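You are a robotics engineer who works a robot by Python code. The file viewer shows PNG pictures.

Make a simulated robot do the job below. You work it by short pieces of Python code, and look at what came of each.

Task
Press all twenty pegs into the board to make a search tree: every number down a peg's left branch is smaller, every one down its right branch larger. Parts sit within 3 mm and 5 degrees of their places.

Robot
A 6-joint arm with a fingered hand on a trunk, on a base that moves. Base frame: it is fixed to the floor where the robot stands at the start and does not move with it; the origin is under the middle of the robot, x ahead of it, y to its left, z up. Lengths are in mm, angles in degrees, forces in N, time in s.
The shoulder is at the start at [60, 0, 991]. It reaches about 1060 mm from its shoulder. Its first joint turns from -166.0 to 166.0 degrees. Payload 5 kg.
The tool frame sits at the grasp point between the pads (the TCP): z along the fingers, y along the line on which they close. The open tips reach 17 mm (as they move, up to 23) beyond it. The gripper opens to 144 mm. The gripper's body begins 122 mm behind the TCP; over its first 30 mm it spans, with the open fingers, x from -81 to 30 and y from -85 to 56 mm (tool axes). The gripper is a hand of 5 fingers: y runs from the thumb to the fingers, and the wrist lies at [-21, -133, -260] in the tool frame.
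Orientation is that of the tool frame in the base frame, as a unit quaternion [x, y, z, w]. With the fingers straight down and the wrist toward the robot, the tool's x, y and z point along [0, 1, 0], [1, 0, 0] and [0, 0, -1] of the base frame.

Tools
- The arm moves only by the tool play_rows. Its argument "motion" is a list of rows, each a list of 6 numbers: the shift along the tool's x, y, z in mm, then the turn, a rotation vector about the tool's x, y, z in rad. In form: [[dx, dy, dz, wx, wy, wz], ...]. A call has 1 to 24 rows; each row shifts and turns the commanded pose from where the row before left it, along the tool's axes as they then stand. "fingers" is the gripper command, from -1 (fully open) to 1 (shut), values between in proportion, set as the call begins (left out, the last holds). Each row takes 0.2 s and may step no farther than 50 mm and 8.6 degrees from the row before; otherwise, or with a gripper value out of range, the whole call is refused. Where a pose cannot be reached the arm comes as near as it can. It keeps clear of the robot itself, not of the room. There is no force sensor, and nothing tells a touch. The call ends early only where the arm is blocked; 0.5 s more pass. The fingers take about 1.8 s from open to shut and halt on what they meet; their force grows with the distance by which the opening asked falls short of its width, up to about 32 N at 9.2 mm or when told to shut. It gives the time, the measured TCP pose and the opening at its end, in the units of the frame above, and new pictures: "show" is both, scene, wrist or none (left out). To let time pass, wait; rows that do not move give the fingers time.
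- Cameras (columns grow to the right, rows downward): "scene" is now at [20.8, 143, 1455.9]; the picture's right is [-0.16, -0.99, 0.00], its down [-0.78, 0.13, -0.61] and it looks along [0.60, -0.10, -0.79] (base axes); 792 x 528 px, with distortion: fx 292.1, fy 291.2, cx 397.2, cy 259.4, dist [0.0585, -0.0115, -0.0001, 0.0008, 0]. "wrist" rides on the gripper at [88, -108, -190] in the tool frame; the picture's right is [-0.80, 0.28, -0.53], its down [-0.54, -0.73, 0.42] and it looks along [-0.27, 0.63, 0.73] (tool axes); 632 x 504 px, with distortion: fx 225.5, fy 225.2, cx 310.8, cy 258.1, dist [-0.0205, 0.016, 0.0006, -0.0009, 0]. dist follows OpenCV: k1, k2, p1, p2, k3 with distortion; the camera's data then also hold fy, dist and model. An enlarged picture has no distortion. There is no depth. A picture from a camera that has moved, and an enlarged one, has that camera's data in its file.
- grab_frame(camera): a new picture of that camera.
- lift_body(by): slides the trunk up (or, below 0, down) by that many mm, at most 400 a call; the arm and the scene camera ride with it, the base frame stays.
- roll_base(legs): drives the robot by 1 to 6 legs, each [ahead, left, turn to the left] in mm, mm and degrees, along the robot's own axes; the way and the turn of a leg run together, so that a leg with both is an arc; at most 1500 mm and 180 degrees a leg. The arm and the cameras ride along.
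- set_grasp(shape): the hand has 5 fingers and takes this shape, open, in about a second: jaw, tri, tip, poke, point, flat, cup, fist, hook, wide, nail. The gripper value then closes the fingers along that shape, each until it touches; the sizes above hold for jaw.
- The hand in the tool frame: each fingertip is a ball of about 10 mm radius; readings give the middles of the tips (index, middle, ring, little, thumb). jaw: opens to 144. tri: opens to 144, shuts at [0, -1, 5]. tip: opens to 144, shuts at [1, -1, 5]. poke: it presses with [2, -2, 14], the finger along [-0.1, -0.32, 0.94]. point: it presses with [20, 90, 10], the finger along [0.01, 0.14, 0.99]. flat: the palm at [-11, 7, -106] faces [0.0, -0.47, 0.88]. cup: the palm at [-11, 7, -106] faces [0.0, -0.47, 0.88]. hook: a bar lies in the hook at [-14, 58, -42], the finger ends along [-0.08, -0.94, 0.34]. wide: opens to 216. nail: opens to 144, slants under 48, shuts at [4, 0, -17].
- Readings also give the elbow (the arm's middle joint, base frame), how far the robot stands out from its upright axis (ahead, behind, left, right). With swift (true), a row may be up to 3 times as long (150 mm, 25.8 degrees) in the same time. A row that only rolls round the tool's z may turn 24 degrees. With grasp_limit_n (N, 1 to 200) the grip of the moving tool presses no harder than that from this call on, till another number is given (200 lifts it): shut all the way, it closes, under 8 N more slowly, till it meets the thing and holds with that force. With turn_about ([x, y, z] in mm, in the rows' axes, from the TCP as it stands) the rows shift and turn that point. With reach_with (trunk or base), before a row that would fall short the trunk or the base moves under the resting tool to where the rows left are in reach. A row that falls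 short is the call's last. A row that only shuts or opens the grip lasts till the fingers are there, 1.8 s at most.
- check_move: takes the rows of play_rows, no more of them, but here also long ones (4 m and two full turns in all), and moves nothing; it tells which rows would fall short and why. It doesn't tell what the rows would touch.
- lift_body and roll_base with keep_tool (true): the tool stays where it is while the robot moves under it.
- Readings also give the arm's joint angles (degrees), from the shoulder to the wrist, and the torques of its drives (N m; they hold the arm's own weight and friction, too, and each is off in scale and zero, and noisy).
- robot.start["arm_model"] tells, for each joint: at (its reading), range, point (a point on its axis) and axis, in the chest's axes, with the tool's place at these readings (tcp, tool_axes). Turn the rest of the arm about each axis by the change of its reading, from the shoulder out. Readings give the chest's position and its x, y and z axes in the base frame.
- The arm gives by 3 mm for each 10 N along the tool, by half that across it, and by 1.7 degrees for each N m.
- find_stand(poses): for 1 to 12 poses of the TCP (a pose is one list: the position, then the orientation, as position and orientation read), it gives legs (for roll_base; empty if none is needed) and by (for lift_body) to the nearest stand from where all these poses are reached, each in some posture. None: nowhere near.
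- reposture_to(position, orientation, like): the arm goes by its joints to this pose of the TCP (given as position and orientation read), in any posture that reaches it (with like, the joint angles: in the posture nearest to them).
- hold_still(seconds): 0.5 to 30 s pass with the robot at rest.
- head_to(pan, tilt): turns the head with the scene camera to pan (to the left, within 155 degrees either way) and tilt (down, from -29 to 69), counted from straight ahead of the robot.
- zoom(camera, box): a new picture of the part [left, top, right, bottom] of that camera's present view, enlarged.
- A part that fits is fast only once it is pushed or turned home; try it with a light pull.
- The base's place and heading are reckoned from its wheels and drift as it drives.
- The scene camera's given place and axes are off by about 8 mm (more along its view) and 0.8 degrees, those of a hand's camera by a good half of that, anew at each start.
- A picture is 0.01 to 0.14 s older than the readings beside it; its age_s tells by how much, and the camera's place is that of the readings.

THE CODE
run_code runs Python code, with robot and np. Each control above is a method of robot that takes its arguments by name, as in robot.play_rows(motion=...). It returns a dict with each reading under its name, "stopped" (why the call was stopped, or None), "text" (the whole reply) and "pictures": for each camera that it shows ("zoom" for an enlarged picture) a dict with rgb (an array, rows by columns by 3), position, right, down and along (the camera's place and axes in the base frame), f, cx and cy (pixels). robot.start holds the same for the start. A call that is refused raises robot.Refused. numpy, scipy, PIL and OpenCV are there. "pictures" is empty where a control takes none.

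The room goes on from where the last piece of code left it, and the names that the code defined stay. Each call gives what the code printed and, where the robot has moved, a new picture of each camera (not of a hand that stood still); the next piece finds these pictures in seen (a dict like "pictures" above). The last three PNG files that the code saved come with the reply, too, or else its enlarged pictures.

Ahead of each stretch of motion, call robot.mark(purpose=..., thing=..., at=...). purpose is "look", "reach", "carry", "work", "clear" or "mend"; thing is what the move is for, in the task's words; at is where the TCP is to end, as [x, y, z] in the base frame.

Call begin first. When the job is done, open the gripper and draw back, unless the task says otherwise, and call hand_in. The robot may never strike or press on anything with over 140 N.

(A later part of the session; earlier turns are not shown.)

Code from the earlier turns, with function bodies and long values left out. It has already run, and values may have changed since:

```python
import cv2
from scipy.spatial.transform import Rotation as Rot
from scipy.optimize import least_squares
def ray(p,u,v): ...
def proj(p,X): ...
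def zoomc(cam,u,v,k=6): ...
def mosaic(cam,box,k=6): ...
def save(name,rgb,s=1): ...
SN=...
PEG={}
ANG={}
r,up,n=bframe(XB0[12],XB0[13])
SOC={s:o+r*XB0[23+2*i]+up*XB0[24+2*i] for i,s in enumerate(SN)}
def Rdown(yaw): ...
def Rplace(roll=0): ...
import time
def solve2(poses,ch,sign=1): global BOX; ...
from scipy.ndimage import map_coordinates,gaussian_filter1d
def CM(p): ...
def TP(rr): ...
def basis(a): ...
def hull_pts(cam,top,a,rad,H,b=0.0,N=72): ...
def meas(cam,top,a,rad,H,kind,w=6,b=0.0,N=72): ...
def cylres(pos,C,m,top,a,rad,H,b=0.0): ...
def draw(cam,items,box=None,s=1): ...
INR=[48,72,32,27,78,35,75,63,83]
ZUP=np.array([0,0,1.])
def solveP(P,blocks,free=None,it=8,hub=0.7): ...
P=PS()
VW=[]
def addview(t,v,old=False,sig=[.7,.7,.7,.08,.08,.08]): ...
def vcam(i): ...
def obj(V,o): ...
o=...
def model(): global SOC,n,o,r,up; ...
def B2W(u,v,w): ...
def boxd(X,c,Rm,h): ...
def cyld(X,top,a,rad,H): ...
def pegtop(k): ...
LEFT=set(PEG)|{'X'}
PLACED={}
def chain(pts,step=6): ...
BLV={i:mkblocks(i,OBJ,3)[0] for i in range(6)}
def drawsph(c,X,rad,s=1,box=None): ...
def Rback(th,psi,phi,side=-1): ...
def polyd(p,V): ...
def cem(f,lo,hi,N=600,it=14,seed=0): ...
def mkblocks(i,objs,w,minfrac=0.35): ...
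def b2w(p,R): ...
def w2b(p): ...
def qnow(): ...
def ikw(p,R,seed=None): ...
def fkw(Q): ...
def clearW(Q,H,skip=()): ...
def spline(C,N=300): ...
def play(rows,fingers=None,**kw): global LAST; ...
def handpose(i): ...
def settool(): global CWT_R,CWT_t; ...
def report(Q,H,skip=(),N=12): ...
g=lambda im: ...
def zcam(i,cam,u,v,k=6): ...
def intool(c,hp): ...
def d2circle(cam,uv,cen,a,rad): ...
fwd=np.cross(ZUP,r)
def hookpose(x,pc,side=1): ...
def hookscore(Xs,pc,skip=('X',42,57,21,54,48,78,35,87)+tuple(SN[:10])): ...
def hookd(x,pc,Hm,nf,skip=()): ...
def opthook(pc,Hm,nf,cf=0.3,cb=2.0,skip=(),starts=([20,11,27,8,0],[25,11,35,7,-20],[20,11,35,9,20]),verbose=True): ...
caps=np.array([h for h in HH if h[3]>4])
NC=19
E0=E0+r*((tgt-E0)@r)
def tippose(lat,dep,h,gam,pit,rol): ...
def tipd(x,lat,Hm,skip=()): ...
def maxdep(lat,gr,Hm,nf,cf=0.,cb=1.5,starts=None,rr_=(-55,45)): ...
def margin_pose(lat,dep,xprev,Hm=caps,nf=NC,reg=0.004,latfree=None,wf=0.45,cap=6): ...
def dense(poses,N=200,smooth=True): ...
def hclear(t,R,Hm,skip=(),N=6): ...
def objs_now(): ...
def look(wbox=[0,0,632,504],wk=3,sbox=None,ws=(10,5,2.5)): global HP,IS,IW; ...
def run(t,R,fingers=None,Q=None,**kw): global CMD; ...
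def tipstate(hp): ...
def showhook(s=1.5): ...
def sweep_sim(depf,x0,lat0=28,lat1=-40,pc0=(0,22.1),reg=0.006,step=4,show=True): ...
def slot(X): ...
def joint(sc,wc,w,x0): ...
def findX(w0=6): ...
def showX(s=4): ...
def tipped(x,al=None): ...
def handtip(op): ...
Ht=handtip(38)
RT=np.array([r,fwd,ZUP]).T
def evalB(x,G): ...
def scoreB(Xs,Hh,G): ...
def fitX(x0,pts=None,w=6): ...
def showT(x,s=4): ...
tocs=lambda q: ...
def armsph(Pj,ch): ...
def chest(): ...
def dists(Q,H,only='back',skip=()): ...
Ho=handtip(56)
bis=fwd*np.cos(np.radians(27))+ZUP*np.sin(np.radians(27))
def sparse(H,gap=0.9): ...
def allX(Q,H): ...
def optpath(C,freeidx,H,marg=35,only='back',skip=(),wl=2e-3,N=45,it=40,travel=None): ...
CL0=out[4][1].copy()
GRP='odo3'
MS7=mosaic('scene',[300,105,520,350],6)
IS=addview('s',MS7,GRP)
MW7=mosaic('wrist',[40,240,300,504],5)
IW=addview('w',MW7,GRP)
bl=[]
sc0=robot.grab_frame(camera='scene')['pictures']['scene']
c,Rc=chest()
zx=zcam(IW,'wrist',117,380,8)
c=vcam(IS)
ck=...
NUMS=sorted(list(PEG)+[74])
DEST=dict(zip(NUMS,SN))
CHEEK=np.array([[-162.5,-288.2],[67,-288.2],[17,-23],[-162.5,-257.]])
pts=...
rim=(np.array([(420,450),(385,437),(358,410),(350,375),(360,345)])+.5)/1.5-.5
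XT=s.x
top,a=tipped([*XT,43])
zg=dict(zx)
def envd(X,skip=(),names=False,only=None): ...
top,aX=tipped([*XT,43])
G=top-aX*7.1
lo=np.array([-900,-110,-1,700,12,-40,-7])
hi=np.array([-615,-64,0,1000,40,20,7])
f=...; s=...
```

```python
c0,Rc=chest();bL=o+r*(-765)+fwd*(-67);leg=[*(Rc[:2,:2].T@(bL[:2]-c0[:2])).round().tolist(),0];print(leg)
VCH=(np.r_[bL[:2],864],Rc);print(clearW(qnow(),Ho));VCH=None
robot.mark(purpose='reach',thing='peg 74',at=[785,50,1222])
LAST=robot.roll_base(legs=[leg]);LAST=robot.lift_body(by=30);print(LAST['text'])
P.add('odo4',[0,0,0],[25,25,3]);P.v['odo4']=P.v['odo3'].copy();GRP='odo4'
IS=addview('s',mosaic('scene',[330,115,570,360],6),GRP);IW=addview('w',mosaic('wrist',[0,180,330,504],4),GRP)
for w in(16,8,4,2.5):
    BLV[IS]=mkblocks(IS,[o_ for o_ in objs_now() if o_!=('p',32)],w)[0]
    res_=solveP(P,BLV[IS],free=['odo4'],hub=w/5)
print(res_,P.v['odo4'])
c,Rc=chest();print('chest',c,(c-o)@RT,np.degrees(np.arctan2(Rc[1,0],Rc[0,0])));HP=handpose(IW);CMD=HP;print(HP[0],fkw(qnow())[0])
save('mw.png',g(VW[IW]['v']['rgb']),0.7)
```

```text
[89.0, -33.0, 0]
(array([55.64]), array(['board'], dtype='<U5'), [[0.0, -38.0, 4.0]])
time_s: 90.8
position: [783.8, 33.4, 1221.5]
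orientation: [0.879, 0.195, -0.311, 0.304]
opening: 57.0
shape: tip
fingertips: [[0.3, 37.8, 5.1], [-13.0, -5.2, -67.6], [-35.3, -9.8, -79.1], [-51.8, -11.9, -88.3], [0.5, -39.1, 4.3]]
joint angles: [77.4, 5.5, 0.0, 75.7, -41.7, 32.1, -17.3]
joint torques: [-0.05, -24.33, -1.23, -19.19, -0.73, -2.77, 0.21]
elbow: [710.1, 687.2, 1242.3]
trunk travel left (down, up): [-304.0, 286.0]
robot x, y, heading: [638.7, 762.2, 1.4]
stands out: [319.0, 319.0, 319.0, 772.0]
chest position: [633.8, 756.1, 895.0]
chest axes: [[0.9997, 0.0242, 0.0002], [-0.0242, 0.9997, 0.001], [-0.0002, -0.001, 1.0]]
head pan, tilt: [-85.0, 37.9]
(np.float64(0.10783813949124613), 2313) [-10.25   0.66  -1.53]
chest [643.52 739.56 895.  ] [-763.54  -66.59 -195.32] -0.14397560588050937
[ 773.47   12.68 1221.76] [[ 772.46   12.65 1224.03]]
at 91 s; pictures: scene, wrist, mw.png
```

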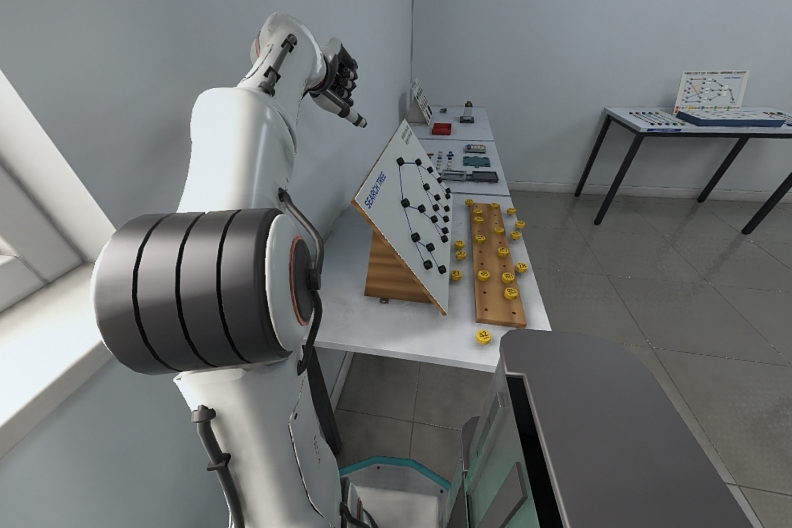

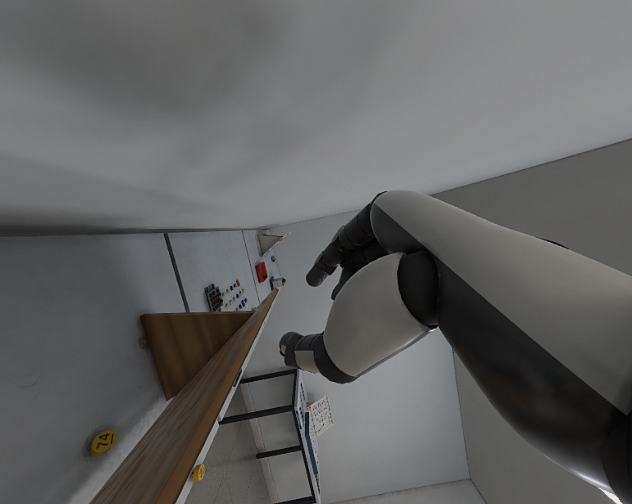

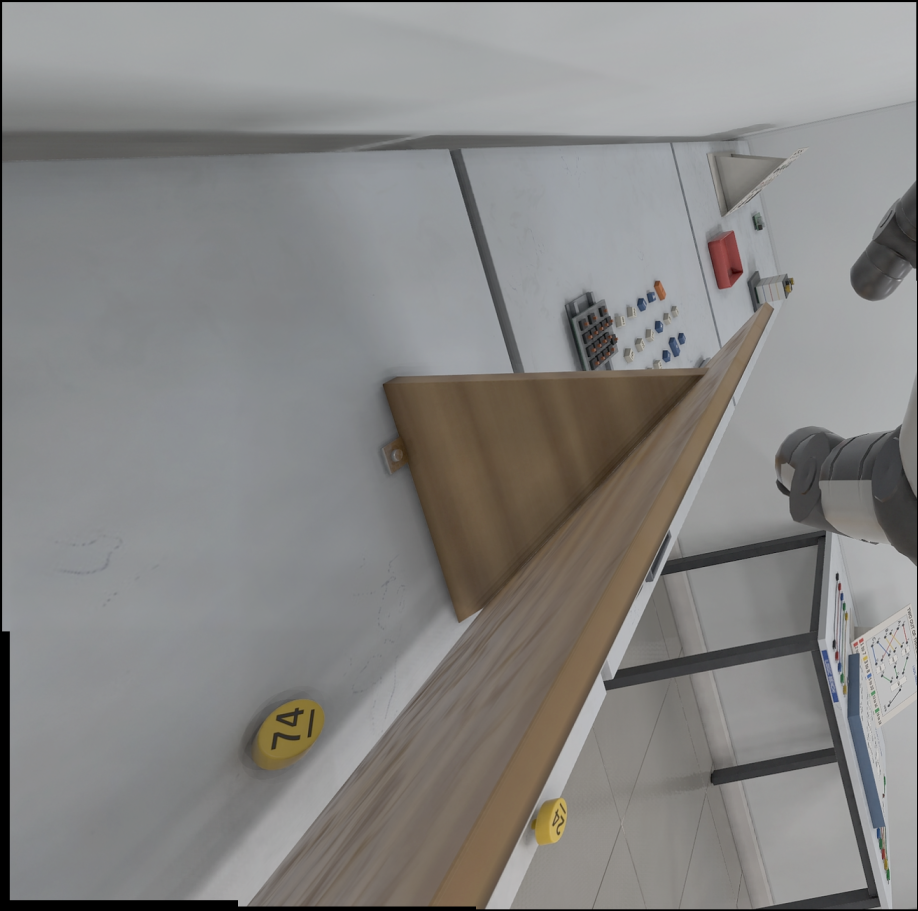

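```python
c=vcam(IW)
for uv,X in[((384,384),o+r*251+fwd*67+ZUP*-288.2),((458,622),o+r*251+fwd*-162.5+ZUP*-288.2),((767,305),B2W(328.5,53.7,-26))]:print(uv,proj(c,X)[0]*0.7)
print(proj(c,pegtop(24))[0]*.7)
def fittip(c,x0,ws=(14,6,3),tilt=None):
    x=np.array(x0,float)
    for w_ in ws:
        top,a=tipped([*x[:3],43]);m,Qp=meas(c,top,a,15.9,14.2,'yellow',w_,1,120);pos,Cc=c['position'],CM(c);sc=c['f']/((top-pos)@c['along'])
        s=least_squares(lambda y:cylres(pos,Cc,m,*tipped([*y,43]),15.9,14.2,1)*sc,x[:3],loss='cauchy',f_scale=.6);x=s.x
    print('peg',x,len(m),np.median(np.abs(s.fun)));return x,Qp
zx=zcam(IW,'wrist',102,443,6);XT,Qp=fittip(zx,XT,(20,10,4,3))
top,aX=tipped([*XT,43]);G=top-aX*7.1
best=None
for th in np.arange(20,31,1.):
  for psi in range(-10,8,2):
    for phi in(-7,-4,0):
        Rg=Rback(th,psi,phi,1);pg=G-Rg[:,2]*4.2;qg,s=ikw(pg,Rg,[84,60,45,-91,66,-3])
        if s==0:continue
        d=dists(qg,Ht)[0];nh=len(Ht);far=Ht[:,2]<-25;v=min(d[nh:].min()/2,d[:nh][far].min(),d[:nh][~far].min()+6)
        if best is None or v>best[0]:best=(v,th,psi,phi,qg,d[nh:].min(),d[:nh][far].min(),d[:nh][~far].min())
print(best);Rg=Rback(*best[1:4],1);pg=G-Rg[:,2]*4.2;qg=best[4]
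qa,_=ikw(pg+bis*42,Rg,qg);q0=qnow()
CL=CL0.copy();CL[0]=q0;CL[-1]=qa
for mg in(40,32):CL,cst=optpath(CL,range(1,7),Ho,marg=mg,it=80,wl=4e-3)
print(CL.round(),cst);QL=spline(CL);report(QL,Ho,N=10)
```

```text
(384, 384) [380.71 385.44]
(458, 622) [457.52 625.89]
(767, 305) [763.71 304.1 ]
[556.75 823.29]
peg [-16.86  52.39  20.5 ] 85 0.1178728305526177
(np.float64(7.043833618358633), np.float64(26.0), -2, -4, array([ 83.47,  63.85,  39.21, -90.25,  69.68,  -3.72]), np.float64(14.460598534818004), np.float64(7.043833618358633), np.float64(2.9723345806252723))
[[ 77.   6.  76. -42.  32. -17.]
 [ 76.  13.  73. -48.  36. -17.]
 [ 75.  20.  70. -55.  40. -17.]
 [ 76.  28.  66. -62.  45. -16.]
 [ 76.  37.  60. -69.  51. -15.]
 [ 76.  47.  52. -76.  58. -14.]
 [ 77.  57.  43. -83.  66. -12.]
 [ 81.  66.  32. -90.  75.  -9.]] 3.9840556461230685
    [ 773.  -23. 1152.] 35.8 board [0.0, -38.0, 4.0]
    [ 771.  -35. 1124.] 30.2 board [0.0, -38.0, 4.0]
    [ 766.  -47. 1098.] 36.8 board [0.0, -38.0, 4.0]
    [ 746.  -72. 1035.] 41.2 board [-58.0, -8.0, -70.0]
    [ 740.  -77. 1020.] 39.4 board [-58.0, -8.0, -70.0]
    [721. -92. 975.] 37.6 wall arm18
    [ 708. -100.  945.] 32.6 wall arm18
    [ 692. -107.  915.] 28.7 wall arm18
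    [ 682. -111.  898.] 27.0 board arm8
    [ 597. -111.  842.] 24.2 table [0.0, 38.0, 5.0]
   smin 43 q range [ 76.   6.  32. -90.  32. -17.] [ 81.  66.  76. -42.  75.  -9.]
at 91 s; pictures: 415_zoom.png
```

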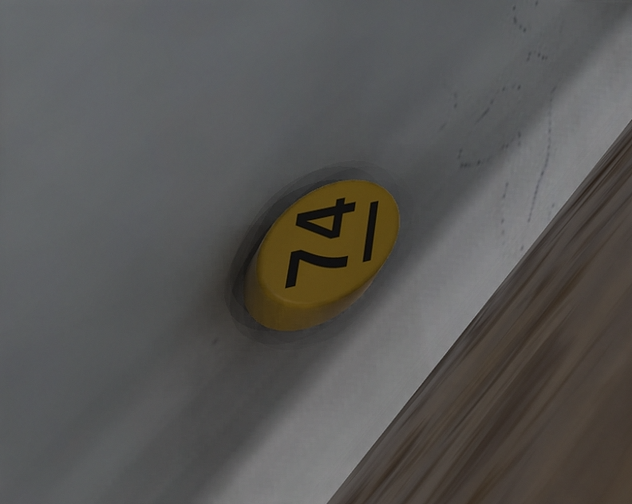

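```python
t,R,_=fkw(QL);print(np.linalg.norm(t[0]-CMD[0]))
C2=CL.copy();C2[0],_=ikw(*CMD,q0);QL=spline(C2);t,R,_=fkw(QL)
robot.mark(purpose='reach',thing='peg 74',at=w2b(pg).round().tolist())
print(run(t,R,Q=QL,v0=12,v1=6,acc=8,vmax=40,wmax=7,qmax=8));print(LAST['joint angles'],QL[-1],LAST['chest position'])
IW=addview('w',mosaic('wrist',[130,170,450,420],4),GRP);HP=handpose(IW);print(HP[0]-CMD[0],b2w(*TP(LAST))[0]-CMD[0],np.degrees(Rot.from_matrix(HP[1]@CMD[1].T).as_rotvec()))
save('mw.png',g(VW[IW]['v']['rgb']),0.8)
```

```text
2.484729516242294
18
[80.7, 65.7, 0.0, 32.8, -89.8, 75.0, -9.3] [ 80.66  66.2   32.27 -89.62  74.81  -9.29] [633.1, 755.9, 894.2]
[-0.07  1.14 -0.25] [-0.2   1.63 -0.61] [ 0.06  0.06 -0.11]
at 95 s; pictures: scene, wrist, mw.png
```

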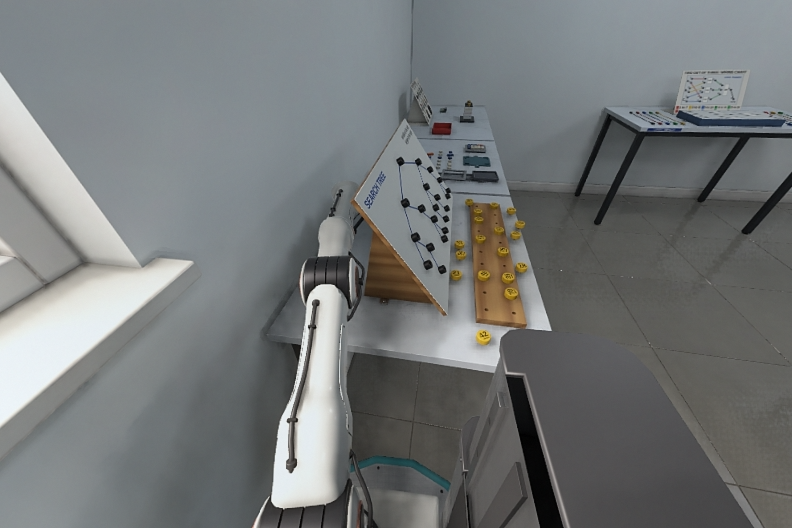

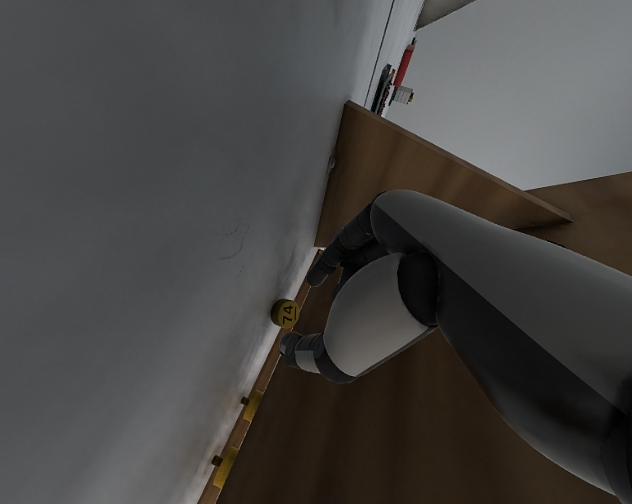

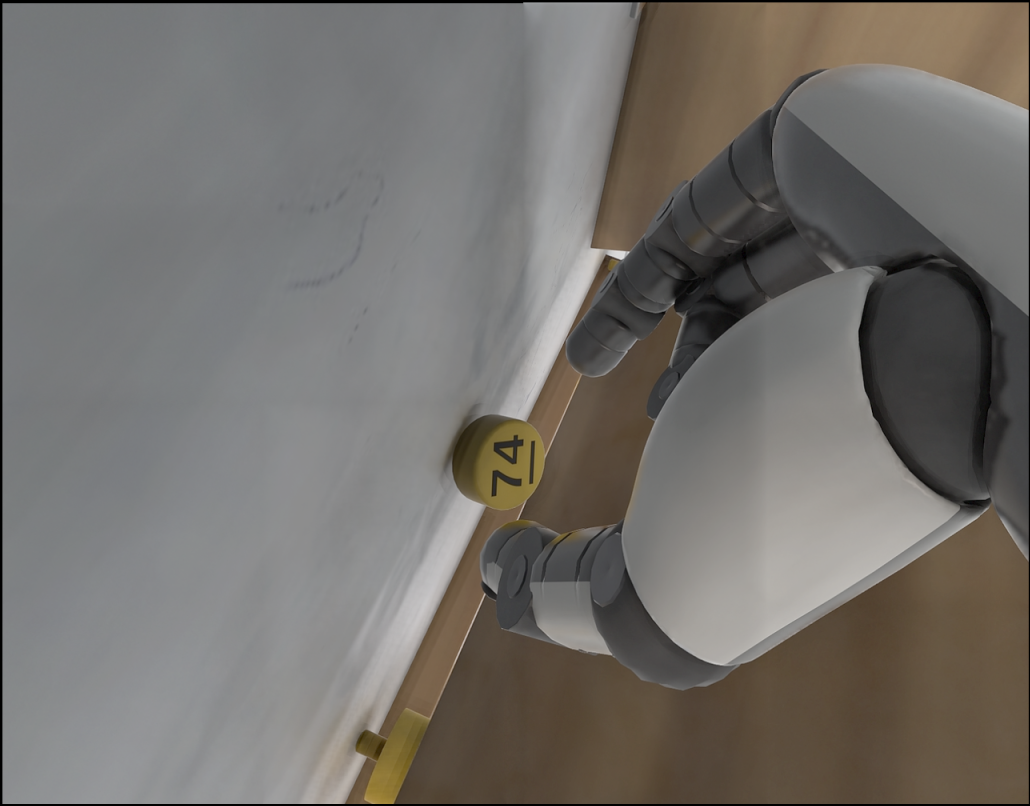

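```python
def isyellow(c):
    R,G,B=c[...,0],c[...,1],c[...,2];return (G>0.68*R)&(G<1.04*R)&(B<0.58*G)&(R>18)
def edges(img,P_,nn,w,kind,thr=None):
    ts=np.arange(-w-5,w+5.01,0.25);tt=np.stack([-nn[:,1],nn[:,0]],1);prof=0
    for k in(-1,0,1):
        X=P_[:,None]+ts[None,:,None]*nn[:,None]+k*tt[:,None]
        prof=prof+np.stack([map_coordinates(img[...,c],[X[...,1],X[...,0]],order=1,output=np.float32) for c in range(3)],-1)/3
    gr=gaussian_filter1d(prof,3,axis=1,order=1)*4;ins=np.roll(prof,12,1);outs=np.roll(prof,-12,1);th=2.5
    if kind=='dark':
        G=gr.mean(-1);ok=(ins.mean(-1)<0.6*outs.mean(-1))&(outs[...,2]<1.3*outs[...,0])&(~isyellow(outs))&(outs.mean(-1)>55)
    elif kind=='hole':
        G=gr.mean(-1);ok=(ins.mean(-1)<0.8*outs.mean(-1))
    elif kind=='yellow':
        G=np.linalg.norm(gr,axis=-1);ok=isyellow(np.roll(prof,16,1))&~isyellow(np.roll(prof,-16,1));th=1.5
    else:
        G=np.linalg.norm(gr,axis=-1);ok=np.ones_like(G,bool)
    G2=np.where(ok&(np.abs(ts)<=w)[None],G,0);j=G2.argmax(1);i=np.arange(len(P_));j=np.clip(j,1,len(ts)-2)
    a,b,c=G[i,j-1],G[i,j],G[i,j+1];good=(G2[i,j]>th)&(b>=a)&(b>=c)
    t=ts[j]+0.25*np.clip(0.5*(a-c)/np.minimum(a-2*b+c,-1e-6),-1,1)
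    Hh,Ww=img.shape[:2];good&=(P_[:,0]>w+10)&(P_[:,1]>w+10)&(P_[:,0]<Ww-w-10)&(P_[:,1]<Hh-w-10)&(prof.sum(-1).min(1)>0)
    return P_+t[:,None]*nn,good
def fitcyl(cams,top,a,ws=(14,6,3),sp=None,sa=None,dims=None):
    """free pose of a peg head from its outline in one or more views"""
    dims=P.v['pd'] if dims is None else dims;e1,e2=basis(a);top0,a0=top.copy(),a.copy();x=np.zeros(5)
    def pose(y):
        aa=a0+np.radians(y[3])*e1+np.radians(y[4])*e2;return top0+y[:3],aa/np.linalg.norm(aa)
    for w_ in ws:
        top,a=pose(x);ms=[]
        for c in cams:
            m,Qp=meas(c,top,a,dims[0],dims[1],'yellow',w_,dims[2],140);ms.append((c['position'],CM(c),m,c['f']/((top-c['position'])@c['along']),Qp))
        def f(y):
            out=[cylres(pos,Cc,m,*pose(y),*dims)*sc for pos,Cc,m,sc,_ in ms]
            return np.concatenate(out+[y[:3]/(sp or 30),y[3:]/(sa or 30)])
        s=least_squares(f,x,loss='cauchy',f_scale=max(.5,w_/6));x=s.x
    sd=np.sqrt(np.diag(np.linalg.inv(s.jac.T@s.jac)))*max(np.median(np.abs(s.fun))*2.5,.3)
    top,a=pose(x);return top,a,dict(n=[len(m[2]) for m in ms],med=round(float(np.median(np.abs(s.fun))),2),sd=sd.round(2),pts=[m[4] for m in ms])
def showcyl(c,top,a,pts=None,s=2,half=130,gam=True):
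    c=dict(c)
    if gam:c['rgb']=g(c['rgb'])
    uv=proj(c,top-a*7)[0].astype(int);Hh,Ww=c['rgb'].shape[:2];bx=[int(np.clip(uv[0]-half,0,Ww-2*half)),int(np.clip(uv[1]-half,0,Hh-2*half))]
    its=[(hull_pts(c,top,a,*P.v['pd'],48)[0],(255,0,0))]+([(pts,(0,255,0))] if pts is not None and len(pts) else [])
    return draw(c,its,[bx[0],bx[1],bx[0]+2*half,bx[1]+2*half],s)
zx=zcam(IW,'wrist',286,313,6);XT2,Qp=fittip(zx,XT,(20,10,4,3))
top2,a2,inf=fitcyl([zx],*tipped([*XT2,43]),ws=(5,3));print(slot(top2-a2*7.1),a2,aX,np.degrees(np.arccos(a2[2])),{k:inf[k] for k in('n','med','sd')})
c=vcam(IW)
print('cheek corner',proj(c,o+r*251+fwd*-162.5+ZUP*-288.2)[0]*.8,(591,247))
z37=zcam(IW,'wrist',250,405,6);its=[(hull_pts(z37,pegtop(37),ZUP,*P.v['pd'],60)[0],(255,0,0)),(hull_pts(z37,pegtop(37)-[0,0,14],ZUP,3.5,11.1,0,30)[0],(0,255,0))]
zg=dict(z37);zg['rgb']=g(z37['rgb'])
save('a.png',np.hstack([showcyl(zx,top2,a2,inf['pts'][0],3,120),draw(zg,its,[200,130,440,370],3)]))
```

```text
peg [-20.09  62.    15.15] 65 0.29627646390381474
[-17.31  54.86  15.14] [0.66 0.17 0.73] [0.65 0.19 0.73] 43.23632203333747 {'n': [92], 'med': 0.12, 'sd': array([0.16, 0.05, 0.04, 0.19, 0.21])}
cheek corner [589.11 252.55] (591, 247)
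at 95 s; pictures: a.png
```

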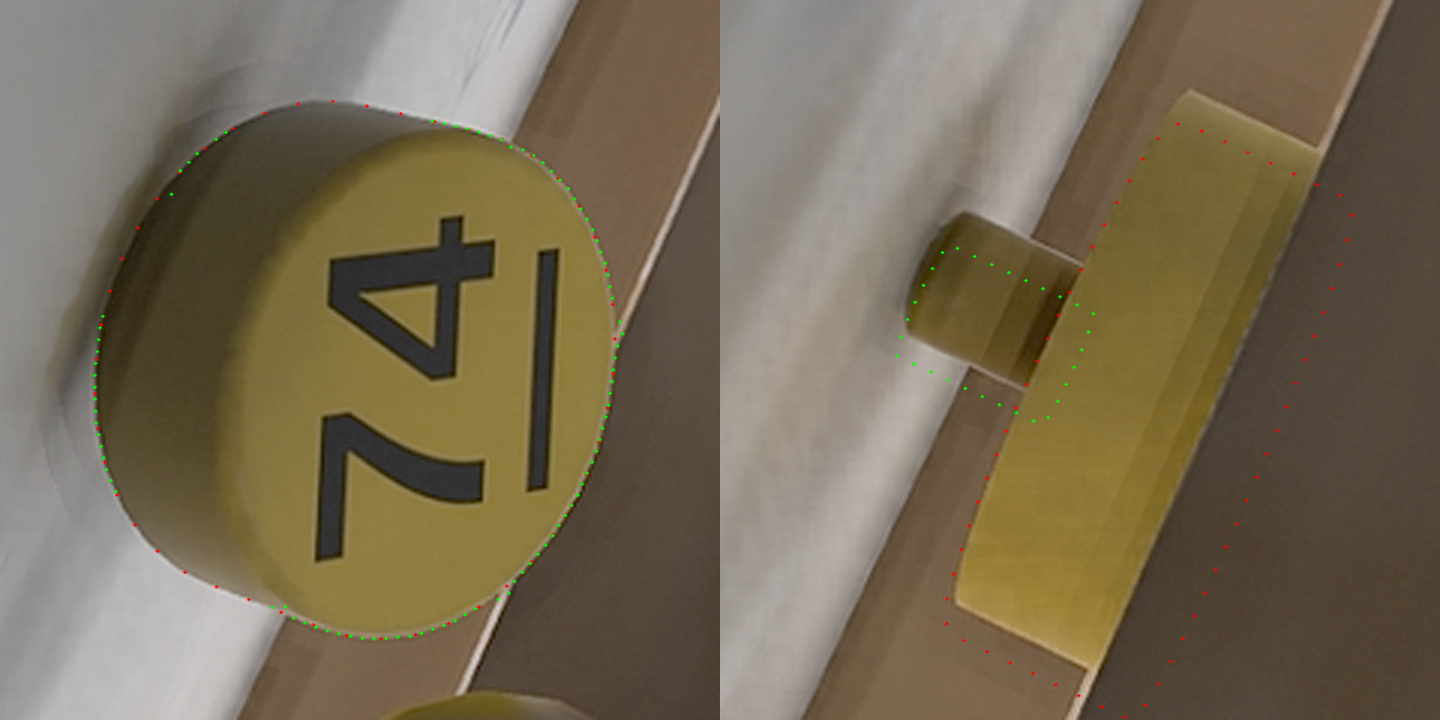

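```python
def hull_pts(cam,top,a,rad,H,b=0.0,N=72):
    e1,e2=basis(a);t=np.linspace(0,2*np.pi,180,endpoint=False);c=np.outer(np.cos(t),e1)+np.outer(np.sin(t),e2);L=[top-a*H+rad*c]
    for ph in([0,.4,.8,1.2,1.57] if b>0 else[0]):L.append(top-a*(b-b*np.sin(ph))+(rad-b+b*np.cos(ph))*c)
    uv=proj(cam,np.vstack(L));h=uv[cv2.convexHull((uv*64).astype(np.float32),returnPoints=False)[:,0]]
    h=np.vstack([h,h[:1]]);s=np.r_[0,np.cumsum(np.linalg.norm(np.diff(h,axis=0),axis=1))]
    f=lambda x:np.stack([np.interp(x%s[-1],s,h[:,0]),np.interp(x%s[-1],s,h[:,1])],1)
    x=np.linspace(0,s[-1],N,endpoint=False);Pp=f(x);d=f(x+s[-1]/300)-f(x-s[-1]/300);nn=np.stack([d[:,1],-d[:,0]],1);nn/=np.linalg.norm(nn,axis=1)[:,None]
    nn*=np.sign(((Pp-Pp.mean(0))*nn).sum(1))[:,None];return Pp,nn
def cylres(pos,C,m,top,a,rad,H,b=0.0):
    M=m@C.T;ma=M@a;mp=np.sqrt(np.maximum(1-ma**2,0))
    return M@(pos-top)-np.maximum((rad-b)*mp-b*ma+b,rad*mp-H*ma)
good=[0,1,2,3,4,5,6,9,10,11,12,len(VW)-5,len(VW)-3]
print([(i,VW[i]['t'],VW[i]['old']) for i in good])
print(solveP(P,sum([BLV[i] for i in good],[]),it=4,hub=.6));model();settool();fwd=np.cross(ZUP,r);RT=np.array([r,fwd,ZUP]).T
for k in['ms','mw','B','K','pd','pz','sd','odo4','sRRRR']:print(k,P.v[k],P.sd[k])
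ZT=P.v['pz'][1]-25.1;print('table rel',ZT-o[2]);E0[2]=ZT
for w in(12,6,3):
    BLV[IW]=mkblocks(IW,[('p',37),('p',54)],w,0.1)[0];res_=solveP(P,BLV[IW],free=[('v',IW)],hub=w/5)
print(res_,P.v[('v',IW)]);HP=handpose(IW)
zx=zcam(IW,'wrist',286,313,6);top2,a2,inf=fitcyl([zx],top2,a2,ws=(16,8,4,3));print(slot(top2-a2*7),a2,np.degrees(np.arccos(a2[2])),{k:inf[k] for k in('n','med','sd')})
G=top2-a2*7;print('in tool',HP[1].T@(G-HP[0]),HP[1].T@a2)
save('a.png',showcyl(zx,top2,a2,inf['pts'][0],2,120))
```

```text
[(0, 's', True), (1, 'w', True), (2, 's', False), (3, 'w', False), (4, 's', False), (5, 'w', False), (6, 's', False), (9, 's', 'odo2'), (10, 'w', 'odo2'), (11, 's', 'odo2'), (12, 'w', 'odo2'), (27, 's', 'odo3'), (29, 's', 'odo4')]
(np.float64(0.0951558013609575), 24210)
ms [ 2.36  3.02 -0.35  0.16 -0.68 -0.03] [1.06 0.64 1.27 0.03 0.05 0.04]
mw [ 3.23  2.53  4.06  0.13  0.23 -0.05] [0.84 0.86 1.12 0.04 0.04 0.05]
B [  -4.16   35.01  654.62  -26.78 1090.31] [0.06 0.01 1.43 0.85 1.03]
K [416.1  274.02 819.38  -4.17  62.79  65.79] [1.1  1.09 1.36 0.06 0.13 0.14]
pd [15.84 14.01  1.52] [0.03 0.07 0.12]
pz [833.4  827.41] [1.34 1.34]
sd [10.85 13.81] [0.02 0.04]
odo4 [-10.11   0.81  -1.53] [1.61 2.08 0.09]
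sRRRR [ 285.46 -255.22] [0.59 0.53]
table rel -287.99996759921066
(np.float64(0.1084052708129297), 26) [-0.13  1.35  0.35  0.01  0.03 -0.1 ]
[-19.37  55.09  15.65] [0.65 0.17 0.74] 42.59626547247397 {'n': [89], 'med': 0.1, 'sd': array([0.15, 0.05, 0.04, 0.18, 0.19])}
in tool [ 1.97  2.   43.32] [-0.37 -0.27 -0.89]
at 95 s; pictures: a.png
```

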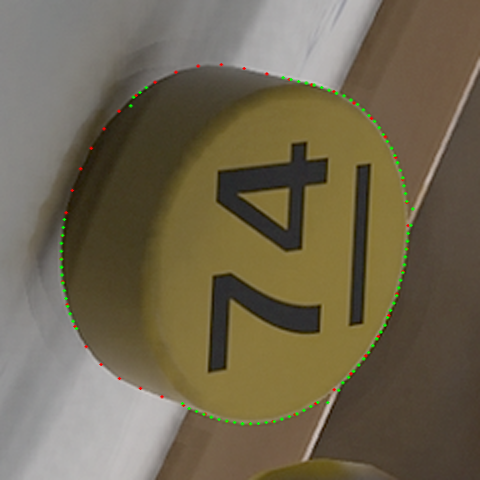

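```python
zf=intool(zcam(IW,'wrist',300,313,4.5),HP);zg=dict(zf);zg['rgb']=g(zf['rgb']);ft=np.array(LAST['fingertips'])
save('a.png',drawsph(zg,ft[[0,4]],[9.7,10],1.6))
Ht=handtip(46);out=[]
for th in np.arange(22,33,1.):
  for psi in range(-6,12,2):
    for phi in(-12,-9,-6,-3):
        Rg=Rback(th,psi,phi,1);pg=G-Rg@[0,0,3.6];qg,s=ikw(pg,Rg,[84,60,45,-91,66,-3])
        if s==0:continue
        d=dists(qg,Ht)[0];nh=len(Ht);far=Ht[:,2]<-25;mis=np.degrees(np.arcsin(Rg[:,1]@a2))
        v=min(d[nh:].min()/2,d[:nh][far].min(),d[:nh][~far].min()+6)-0.25*abs(mis);out.append((round(v,1),th,psi,phi,round(mis,1),d[nh:].min().round(1),d[:nh][far].min().round(1),d[:nh][~far].min().round(1)))
out.sort(key=lambda a:-a[0])
for a in out[:6]:print(a)
```

```text
(np.float64(4.0), np.float64(27.0), -2, -3, np.float64(-15.0), np.float64(15.6), np.float64(9.0), np.float64(3.2))
(np.float64(4.0), np.float64(27.0), 0, -3, np.float64(-13.7), np.float64(14.9), np.float64(9.0), np.float64(3.2))
(np.float64(3.7), np.float64(27.0), -4, -3, np.float64(-16.3), np.float64(15.7), np.float64(9.0), np.float64(3.2))
(np.float64(3.5), np.float64(26.0), -2, -6, np.float64(-16.2), np.float64(15.0), np.float64(11.0), np.float64(1.7))
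(np.float64(3.5), np.float64(26.0), 0, -6, np.float64(-14.9), np.float64(14.4), np.float64(11.0), np.float64(1.7))
(np.float64(3.5), np.float64(28.0), 0, -3, np.float64(-13.7), np.float64(13.8), np.float64(9.4), np.float64(3.2))
at 95 s; pictures: a.png
```

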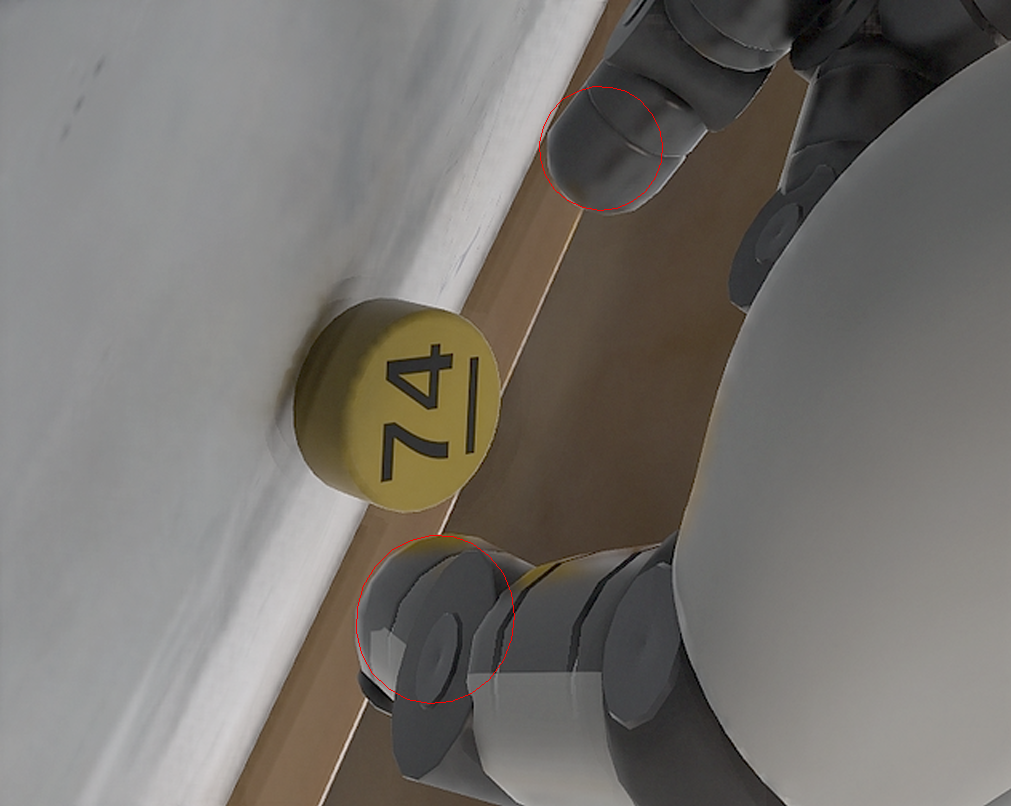

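```python
Rg=Rback(27,0,-3,1);pg=G-Rg@[0,0,3.8];CMD=HP
t,R=dense([CMD,(pg-Rg[:,2]*16,Rg),(pg,Rg)]);qs=[qnow()]
for k in range(0,200,20):qs.append(ikw(t[k],R[k],qs[-1])[0])
d=dists(np.array(qs[1:]),handtip(57)).min(1);print(d);assert d.min()>1
robot.mark(purpose='reach',thing='peg 74',at=w2b(pg).round().tolist())
print(run(t,R,v0=7,v1=4,acc=5))
def wtool(u=300,v=313,k=6):
    """zoomed hand-camera view, expressed in the tool frame"""
    z=zoomc('wrist',u,v,k);c=dict(rgb=z['rgb'],f=z['f'],cx=z['cx'],cy=z['cy'],position=CWT_t.copy());c['right'],c['down'],c['along']=CWT_R.T;return c
zt=wtool();tp,aa,inf=fitcyl([zt],Rg.T@(top2-pg),Rg.T@a2,ws=(16,8,4,3));print('head mid in tool',tp-aa*7,aa,{k:inf[k] for k in('n','med','sd')});print(LAST['fingertips'],b2w(*TP(LAST))[0]-CMD[0])
save('a.png',showcyl(zt,tp,aa,inf['pts'][0],1.6,230))
```

```text
[21.59 19.36 17.22 15.16 13.18 11.28  9.46  7.72  6.07  4.49]
5
head mid in tool [0.27 0.86 5.57] [-0.33 -0.23 -0.91] {'n': [80], 'med': 0.16, 'sd': array([0.08, 0.12, 0.22, 0.32, 0.21])}
[[0.3, 37.8, 5.1], [-13.0, -5.2, -67.6], [-35.3, -9.8, -79.1], [-51.8, -11.9, -88.3], [0.5, -39.1, 4.3]] [-0.9  -1.65 -0.49]
at 97 s; pictures: scene, wrist, a.png
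```

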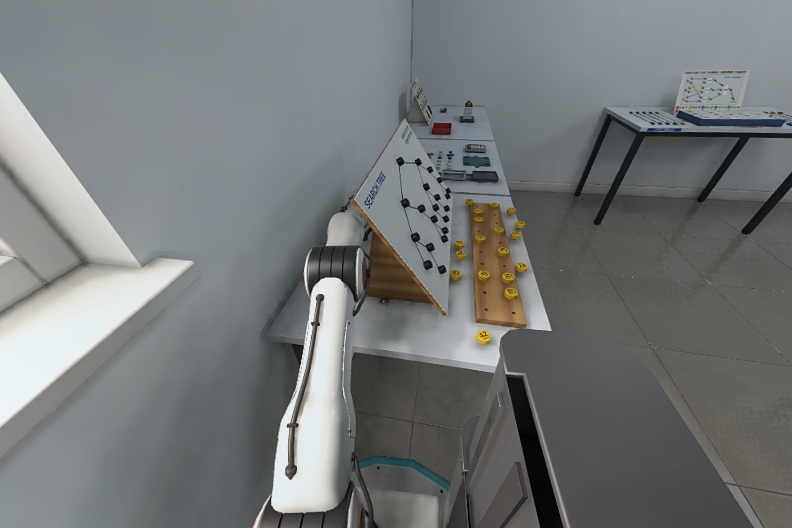

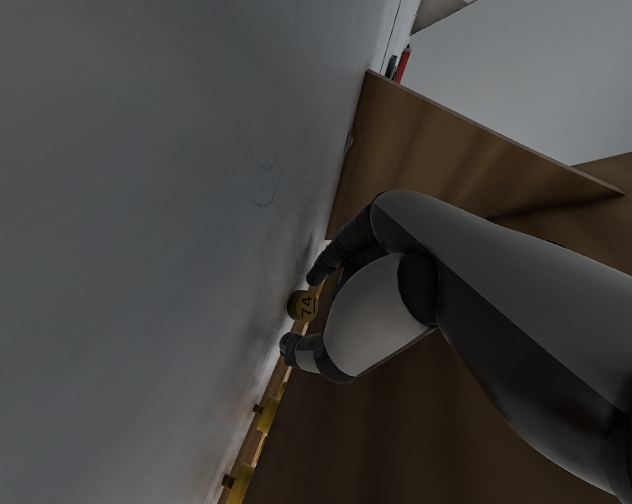

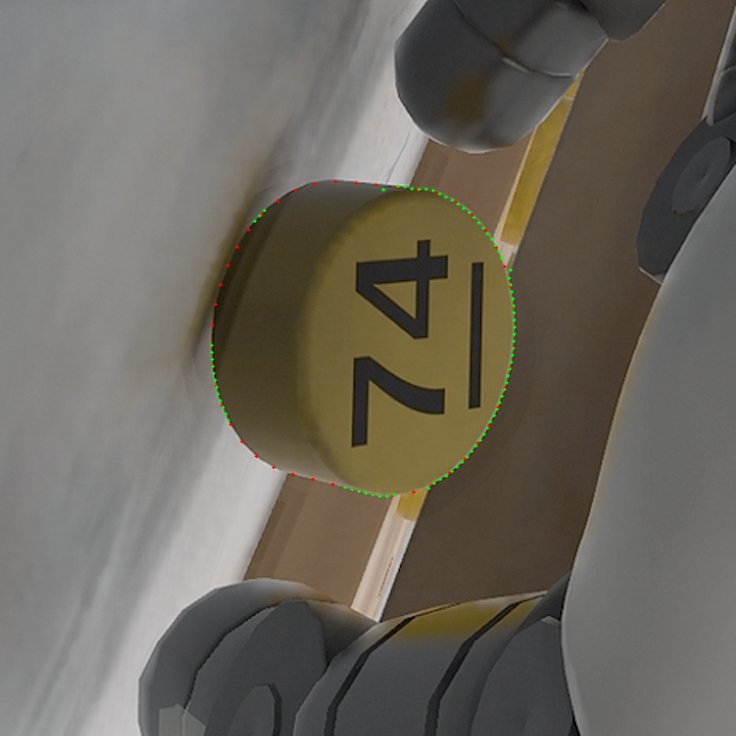

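```python
robot.mark(purpose='reach',thing='peg 74',at=w2b(pg).round().tolist())
play([[0,0.5,0.8,0,0,0]]+[[0]*6]*2,fingers=1,grasp_limit_n=15);CMD=(CMD[0]+CMD[1]@[0,0.5,0.8],CMD[1]);print(LAST['opening'],LAST['fingertips'])
zt=wtool();tp,aa,inf=fitcyl([zt],tp,aa,ws=(16,8,4,3));print('head mid in tool',tp-aa*7,aa,{k:inf[k] for k in('n','med','sd')})
save('a.png',showcyl(zt,tp,aa,inf['pts'][0],1.6,230))
```

```text
28.0 [[0.2, 23.3, 6.3], [-11.8, -5.1, -79.0], [-34.4, -9.3, -90.1], [-52.3, -8.8, -98.3], [0.0, -23.4, 3.7]]
head mid in tool [ 1.64 -0.68  3.33] [-0.34 -0.16 -0.93] {'n': [79], 'med': 0.12, 'sd': array([0.06, 0.11, 0.18, 0.23, 0.18])}
at 99 s; pictures: scene, wrist, a.png
```

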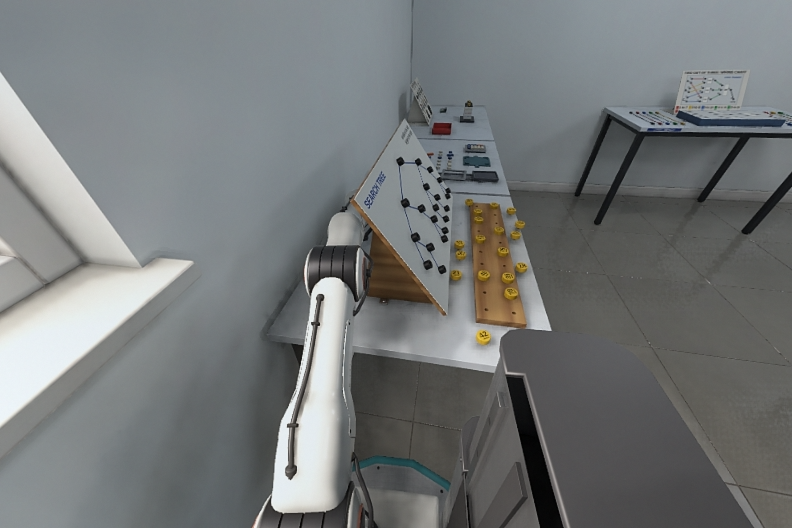

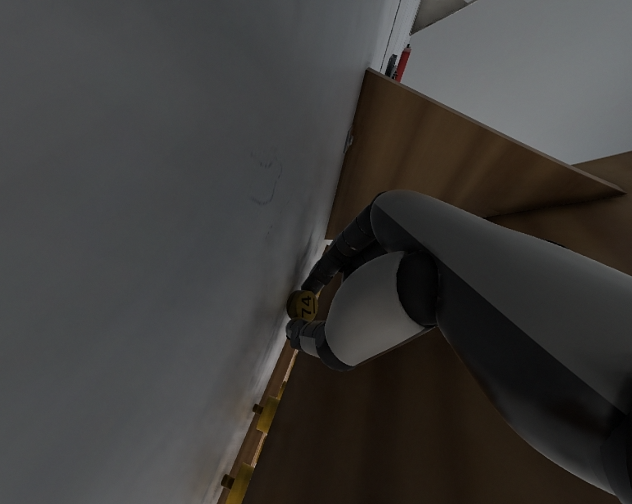

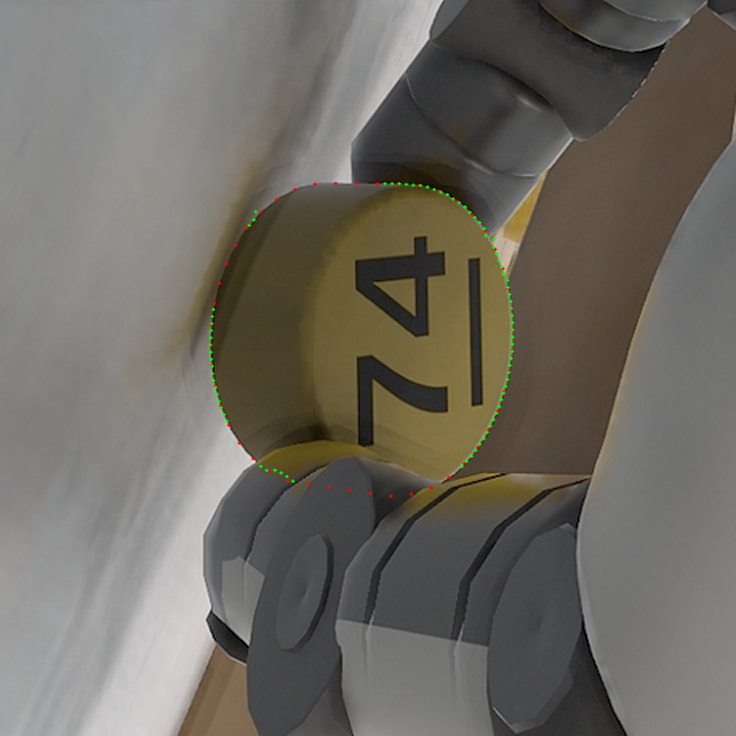

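```python
def withpeg(H,top,a):
    e1,e2=basis(a);S=[np.r_[top-a*7+9*(np.cos(t)*e1+np.sin(t)*e2),8.5] for t in np.linspace(0,6.28,8,endpoint=False)]+[np.r_[top-a*21,4.5],np.r_[top-a*16,4.5]]
    return np.vstack([H,S])
pa,Ra_,_=fkw(qa)
t,R=dense([CMD,(CMD[0]+ZUP*5+fwd*5,CMD[1]),(CMD[0]+bis*25+ZUP*3,CMD[1]),(pa[0],Ra_[0])])
robot.mark(purpose='carry',thing='peg 74',at=w2b(t[-1]).round().tolist())
print(run(t,R,v0=5,v1=8,acc=6))
zt=wtool();tp,aa,inf=fitcyl([zt],tp,aa,ws=(12,6,3));print('head mid in tool',tp-aa*7,aa,{k:inf[k] for k in('n','med','sd')},LAST['opening'])
save('a.png',showcyl(zt,tp,aa,inf['pts'][0],1.2,200))
```

```text
5
head mid in tool [ 1.83 -0.58  3.01] [-0.35 -0.16 -0.92] {'n': [97], 'med': 0.09, 'sd': array([0.04, 0.08, 0.14, 0.16, 0.14])} 28.0
at 101 s; pictures: scene, wrist, a.png
```

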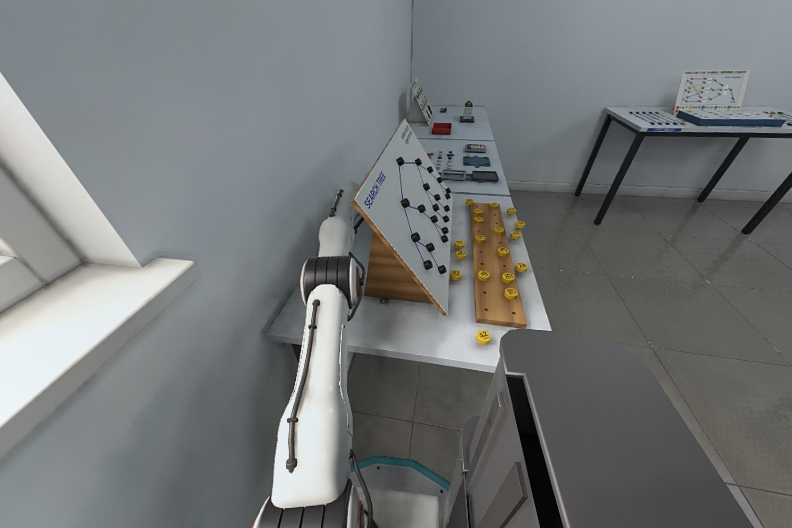

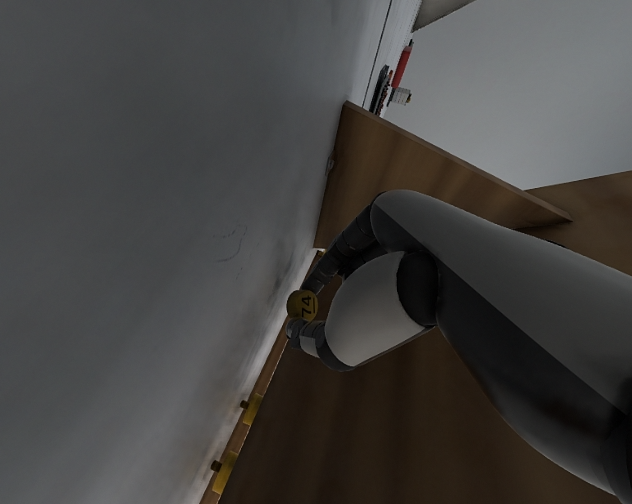

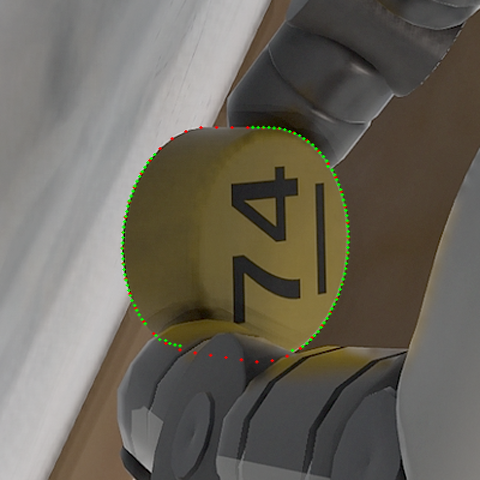

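```python
TP74=(tp.copy(),aa.copy())
def handtri(op):
    h=op/2+10;S=[]
    tp_=np.array([12.4,h,5.]);mc=np.array([12,41,-108.]);S+=chain([(*tp_,10),(*(tp_*.81+mc*.19+[0,2,0]),10.3),(*(tp_*.5+mc*.5+[0,5,0]),11.5),(*mc,12.5)],4)
    tp_=np.array([-12.6,h,5.5]);mc=np.array([-14,43,-110.]);S+=chain([(*tp_,10),(*(tp_*.81+mc*.19+[0,11,0]),10.5),(*(tp_*.5+mc*.5+[0,19,0]),12),(*mc,13)],4)
    tt=np.array([0,-h,3.5]);cm=np.array([8,-40,-115.]);S+=chain([(*tt,10.3),(*(tt*.8+cm*.2+[0,-6,0]),12),(*(tt*.52+cm*.48+[0,-9,0]),15),(*cm,22)],4)
    S+=[h_ for h_ in caps[NC:] if h_[0]<-25 and h_[2]>-117 and h_[1]>-20 or h_[2]<=-117]
    return np.array(S)
H44=handtri(42);ANG[32]=-25;yaws=np.arange(-180,180,5);FREE={};PLF={}
def graspz(k):return -2.2 if (k in INR or k==92) else -4.5
for k in PEG:
    sk=[k]+([54] if k==37 else []);cl=[]
    for y in yaws:
        R=Rdown(y);p=pegtop(k)+ZUP*(graspz(k)+5);X=H44[:,:3]@R.T+p;cl.append((envd(X,sk)-H44[:,3]).min())
    FREE[k]=np.array(cl);print(k,round(ANG[k]),''.join('#' if c<0.5 else '+' if c<3 else '.' for c in cl))
print('    ',''.join({-180:'|',-90:'|',0:'0',90:'|'}.get(y,' ') for y in yaws))
PLACED={s_:1 for s_ in SN};sv=LEFT;LEFT=set(PEG)
for k in NUMS:
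    s_=DEST[k];cl=[]
    for y in yaws:
        R=Rplace(y);p=SOC[s_]+n*(14-4+5);X=H44[:,:3]@R.T+p;cl.append((envd(X,[s_,k])-H44[:,3]).min())
    PLF[k]=np.array(cl);print(k,s_.ljust(4),''.join('#' if c<0.5 else '+' if c<4 else '.' for c in cl))
PLACED={};LEFT=sv
```

```text
42 -59 ........................................................................
57 -88 ........................................................................
21 -91 ###############++#######################################################
54 -12 ###########+#####+########################################+++###########
37 -70 ############+......+####################################################
92 3 +++++++++++.......+++++++++++++++++++++++........+++++++++++++++++++++++
48 -32 ++++++++++++++++++++++++++++++++++++++++++++++++++++++++++++++++++++++++
72 2 ++++++++++++++++++++++++++++++++++++++++++++++++++++++++++++++++++++++++
32 -25 +++++++++++++++++++++#++++++++++++++++++++++++++++++++++++++++++++++++++
27 6 +++++++++++++++++++++++++++++++++++++++++++++++++++++++++#++++++++++++++
78 16 +++++++++++++++++++++#++++++++++++++++++++++++++++++++++++++++++++++++++
35 1 +++++++++++++++++++++++++++++++++++++++++++++++++++++++++#++++++++++++++
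75 -9 ++++++++++++++++++++++++++++++++++++++++++++++++++++++++++++++++++++++++
63 -1 ######++++++++++++++++++++++++++###+++++++++++++++++++++++++++#######++#
83 -11 ++++++++++++++++++++++++++++++++++++++++++++++++++++++++++++++++++++++++
87 103 #############+...+####################################+..+##############
53 -44 #########++.........+##############################+.........+##########
45 -134 ........................................................................
24 102 ####++..................+#####################++.................++#####
     |                 |                 0                 |                 
21 LLL  ........................................................................
24 LL   ........................................................................
27 LLRL ...................................++...................................
32 LLR  +......................................................................+
35 L    ........................................................................
37 LR   ........................................................................
42 LRRL ......++#####################++....++..........+#############+..........
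45 LRR  +......++..............................................................+
48 LRRR ...........+#############+................++#####################++.....
53 root ........................................................................
54 RLL  .......++...............................................................
57 RLLR ...........................................++...........................
63 RL   ........................................................................
72 RLR  .......++...............................................................
74 RLRR ...........................................++...........................
75 R    ........................................................................
78 RR   ........................................................................
83 RRRL ......++#####################++....++..........+#############+..........
87 RRR  +......++..............................................................+
92 RRRR ...........+#############+................++#####################++.....
at 101 s; pictures: none, as the robot has not moved
```

```python
def wrap(a):return (np.array(a)+180)%360-180
def yok(k,y):
    c=np.interp(wrap(y),yaws,FREE[k],period=360);return c>=(0.8 if k in INR+[92,21] else 2.5)
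cands=[]
for k in PEG:
    L=[y for y in yaws if yok(k,y) and abs(wrap(y-ANG[k]))<=92 and np.interp(wrap(y-ANG[k]),yaws,PLF[k],period=360)>=3.5]
    if len(L)>10:L=[y for y in L if y%15==0]
    cands+=[(k,y,float(wrap(y-ANG[k]))) for y in L]
def Rpeg(axis_t,up_t,axis_w,up_w):
    def F(a,u):
        u=u-a*(u@a);u/=np.linalg.norm(u);return np.array([np.cross(u,a),u,a]).T
    return F(axis_w,up_w)@F(axis_t,up_t).T
R74=Rpeg(TP74[1],np.array([1.,0,0]),n,up);p74=SOC['RLRR']+n*14-R74@TP74[0]
poses=[]
for k,y,d in cands:poses+=[(pegtop(k),Rdown(y)),(SOC[DEST[k]]+n*15,Rplace(d))]
poses+=[(p74,R74),(p74+n*30,R74)];print(len(cands))
RES=[];t0=time.time()
for dx in(-110,-145,-180):
  for dy in(20,60,100,140):
    for z in(700,750,800):
        Q,s=solve2(poses,np.array([dx,dy,z]),1);s=s.reshape(-1,2).min(1)
        b={k:max(s[j] for j,c in enumerate(cands) if c[0]==k) for k in PEG};b[74]=s[-1]
        RES.append((round(min(b.values())),dx,dy,z,[(k,round(b[k])) for k in b if b[k]<55],int((s>45).sum())))
RES.sort(key=lambda a:(-a[0],-a[-1]))
for a in RES[:12]:print(a)
print(time.time()-t0)
```

```text
159
Traceback (most recent call last):
  File "code80", line 23, in <module>
    b={k:max(s[j] for j,c in enumerate(cands) if c[0]==k) for k in PEG};b[74]=s[-1]
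         ~~~^^^^^^^^^^^^^^^^^^^^^^^^^^^^^^^^^^^^^^^^^^^^^
ValueError: max() iterable argument is empty
at 101 s; pictures: none, as the robot has not moved
```

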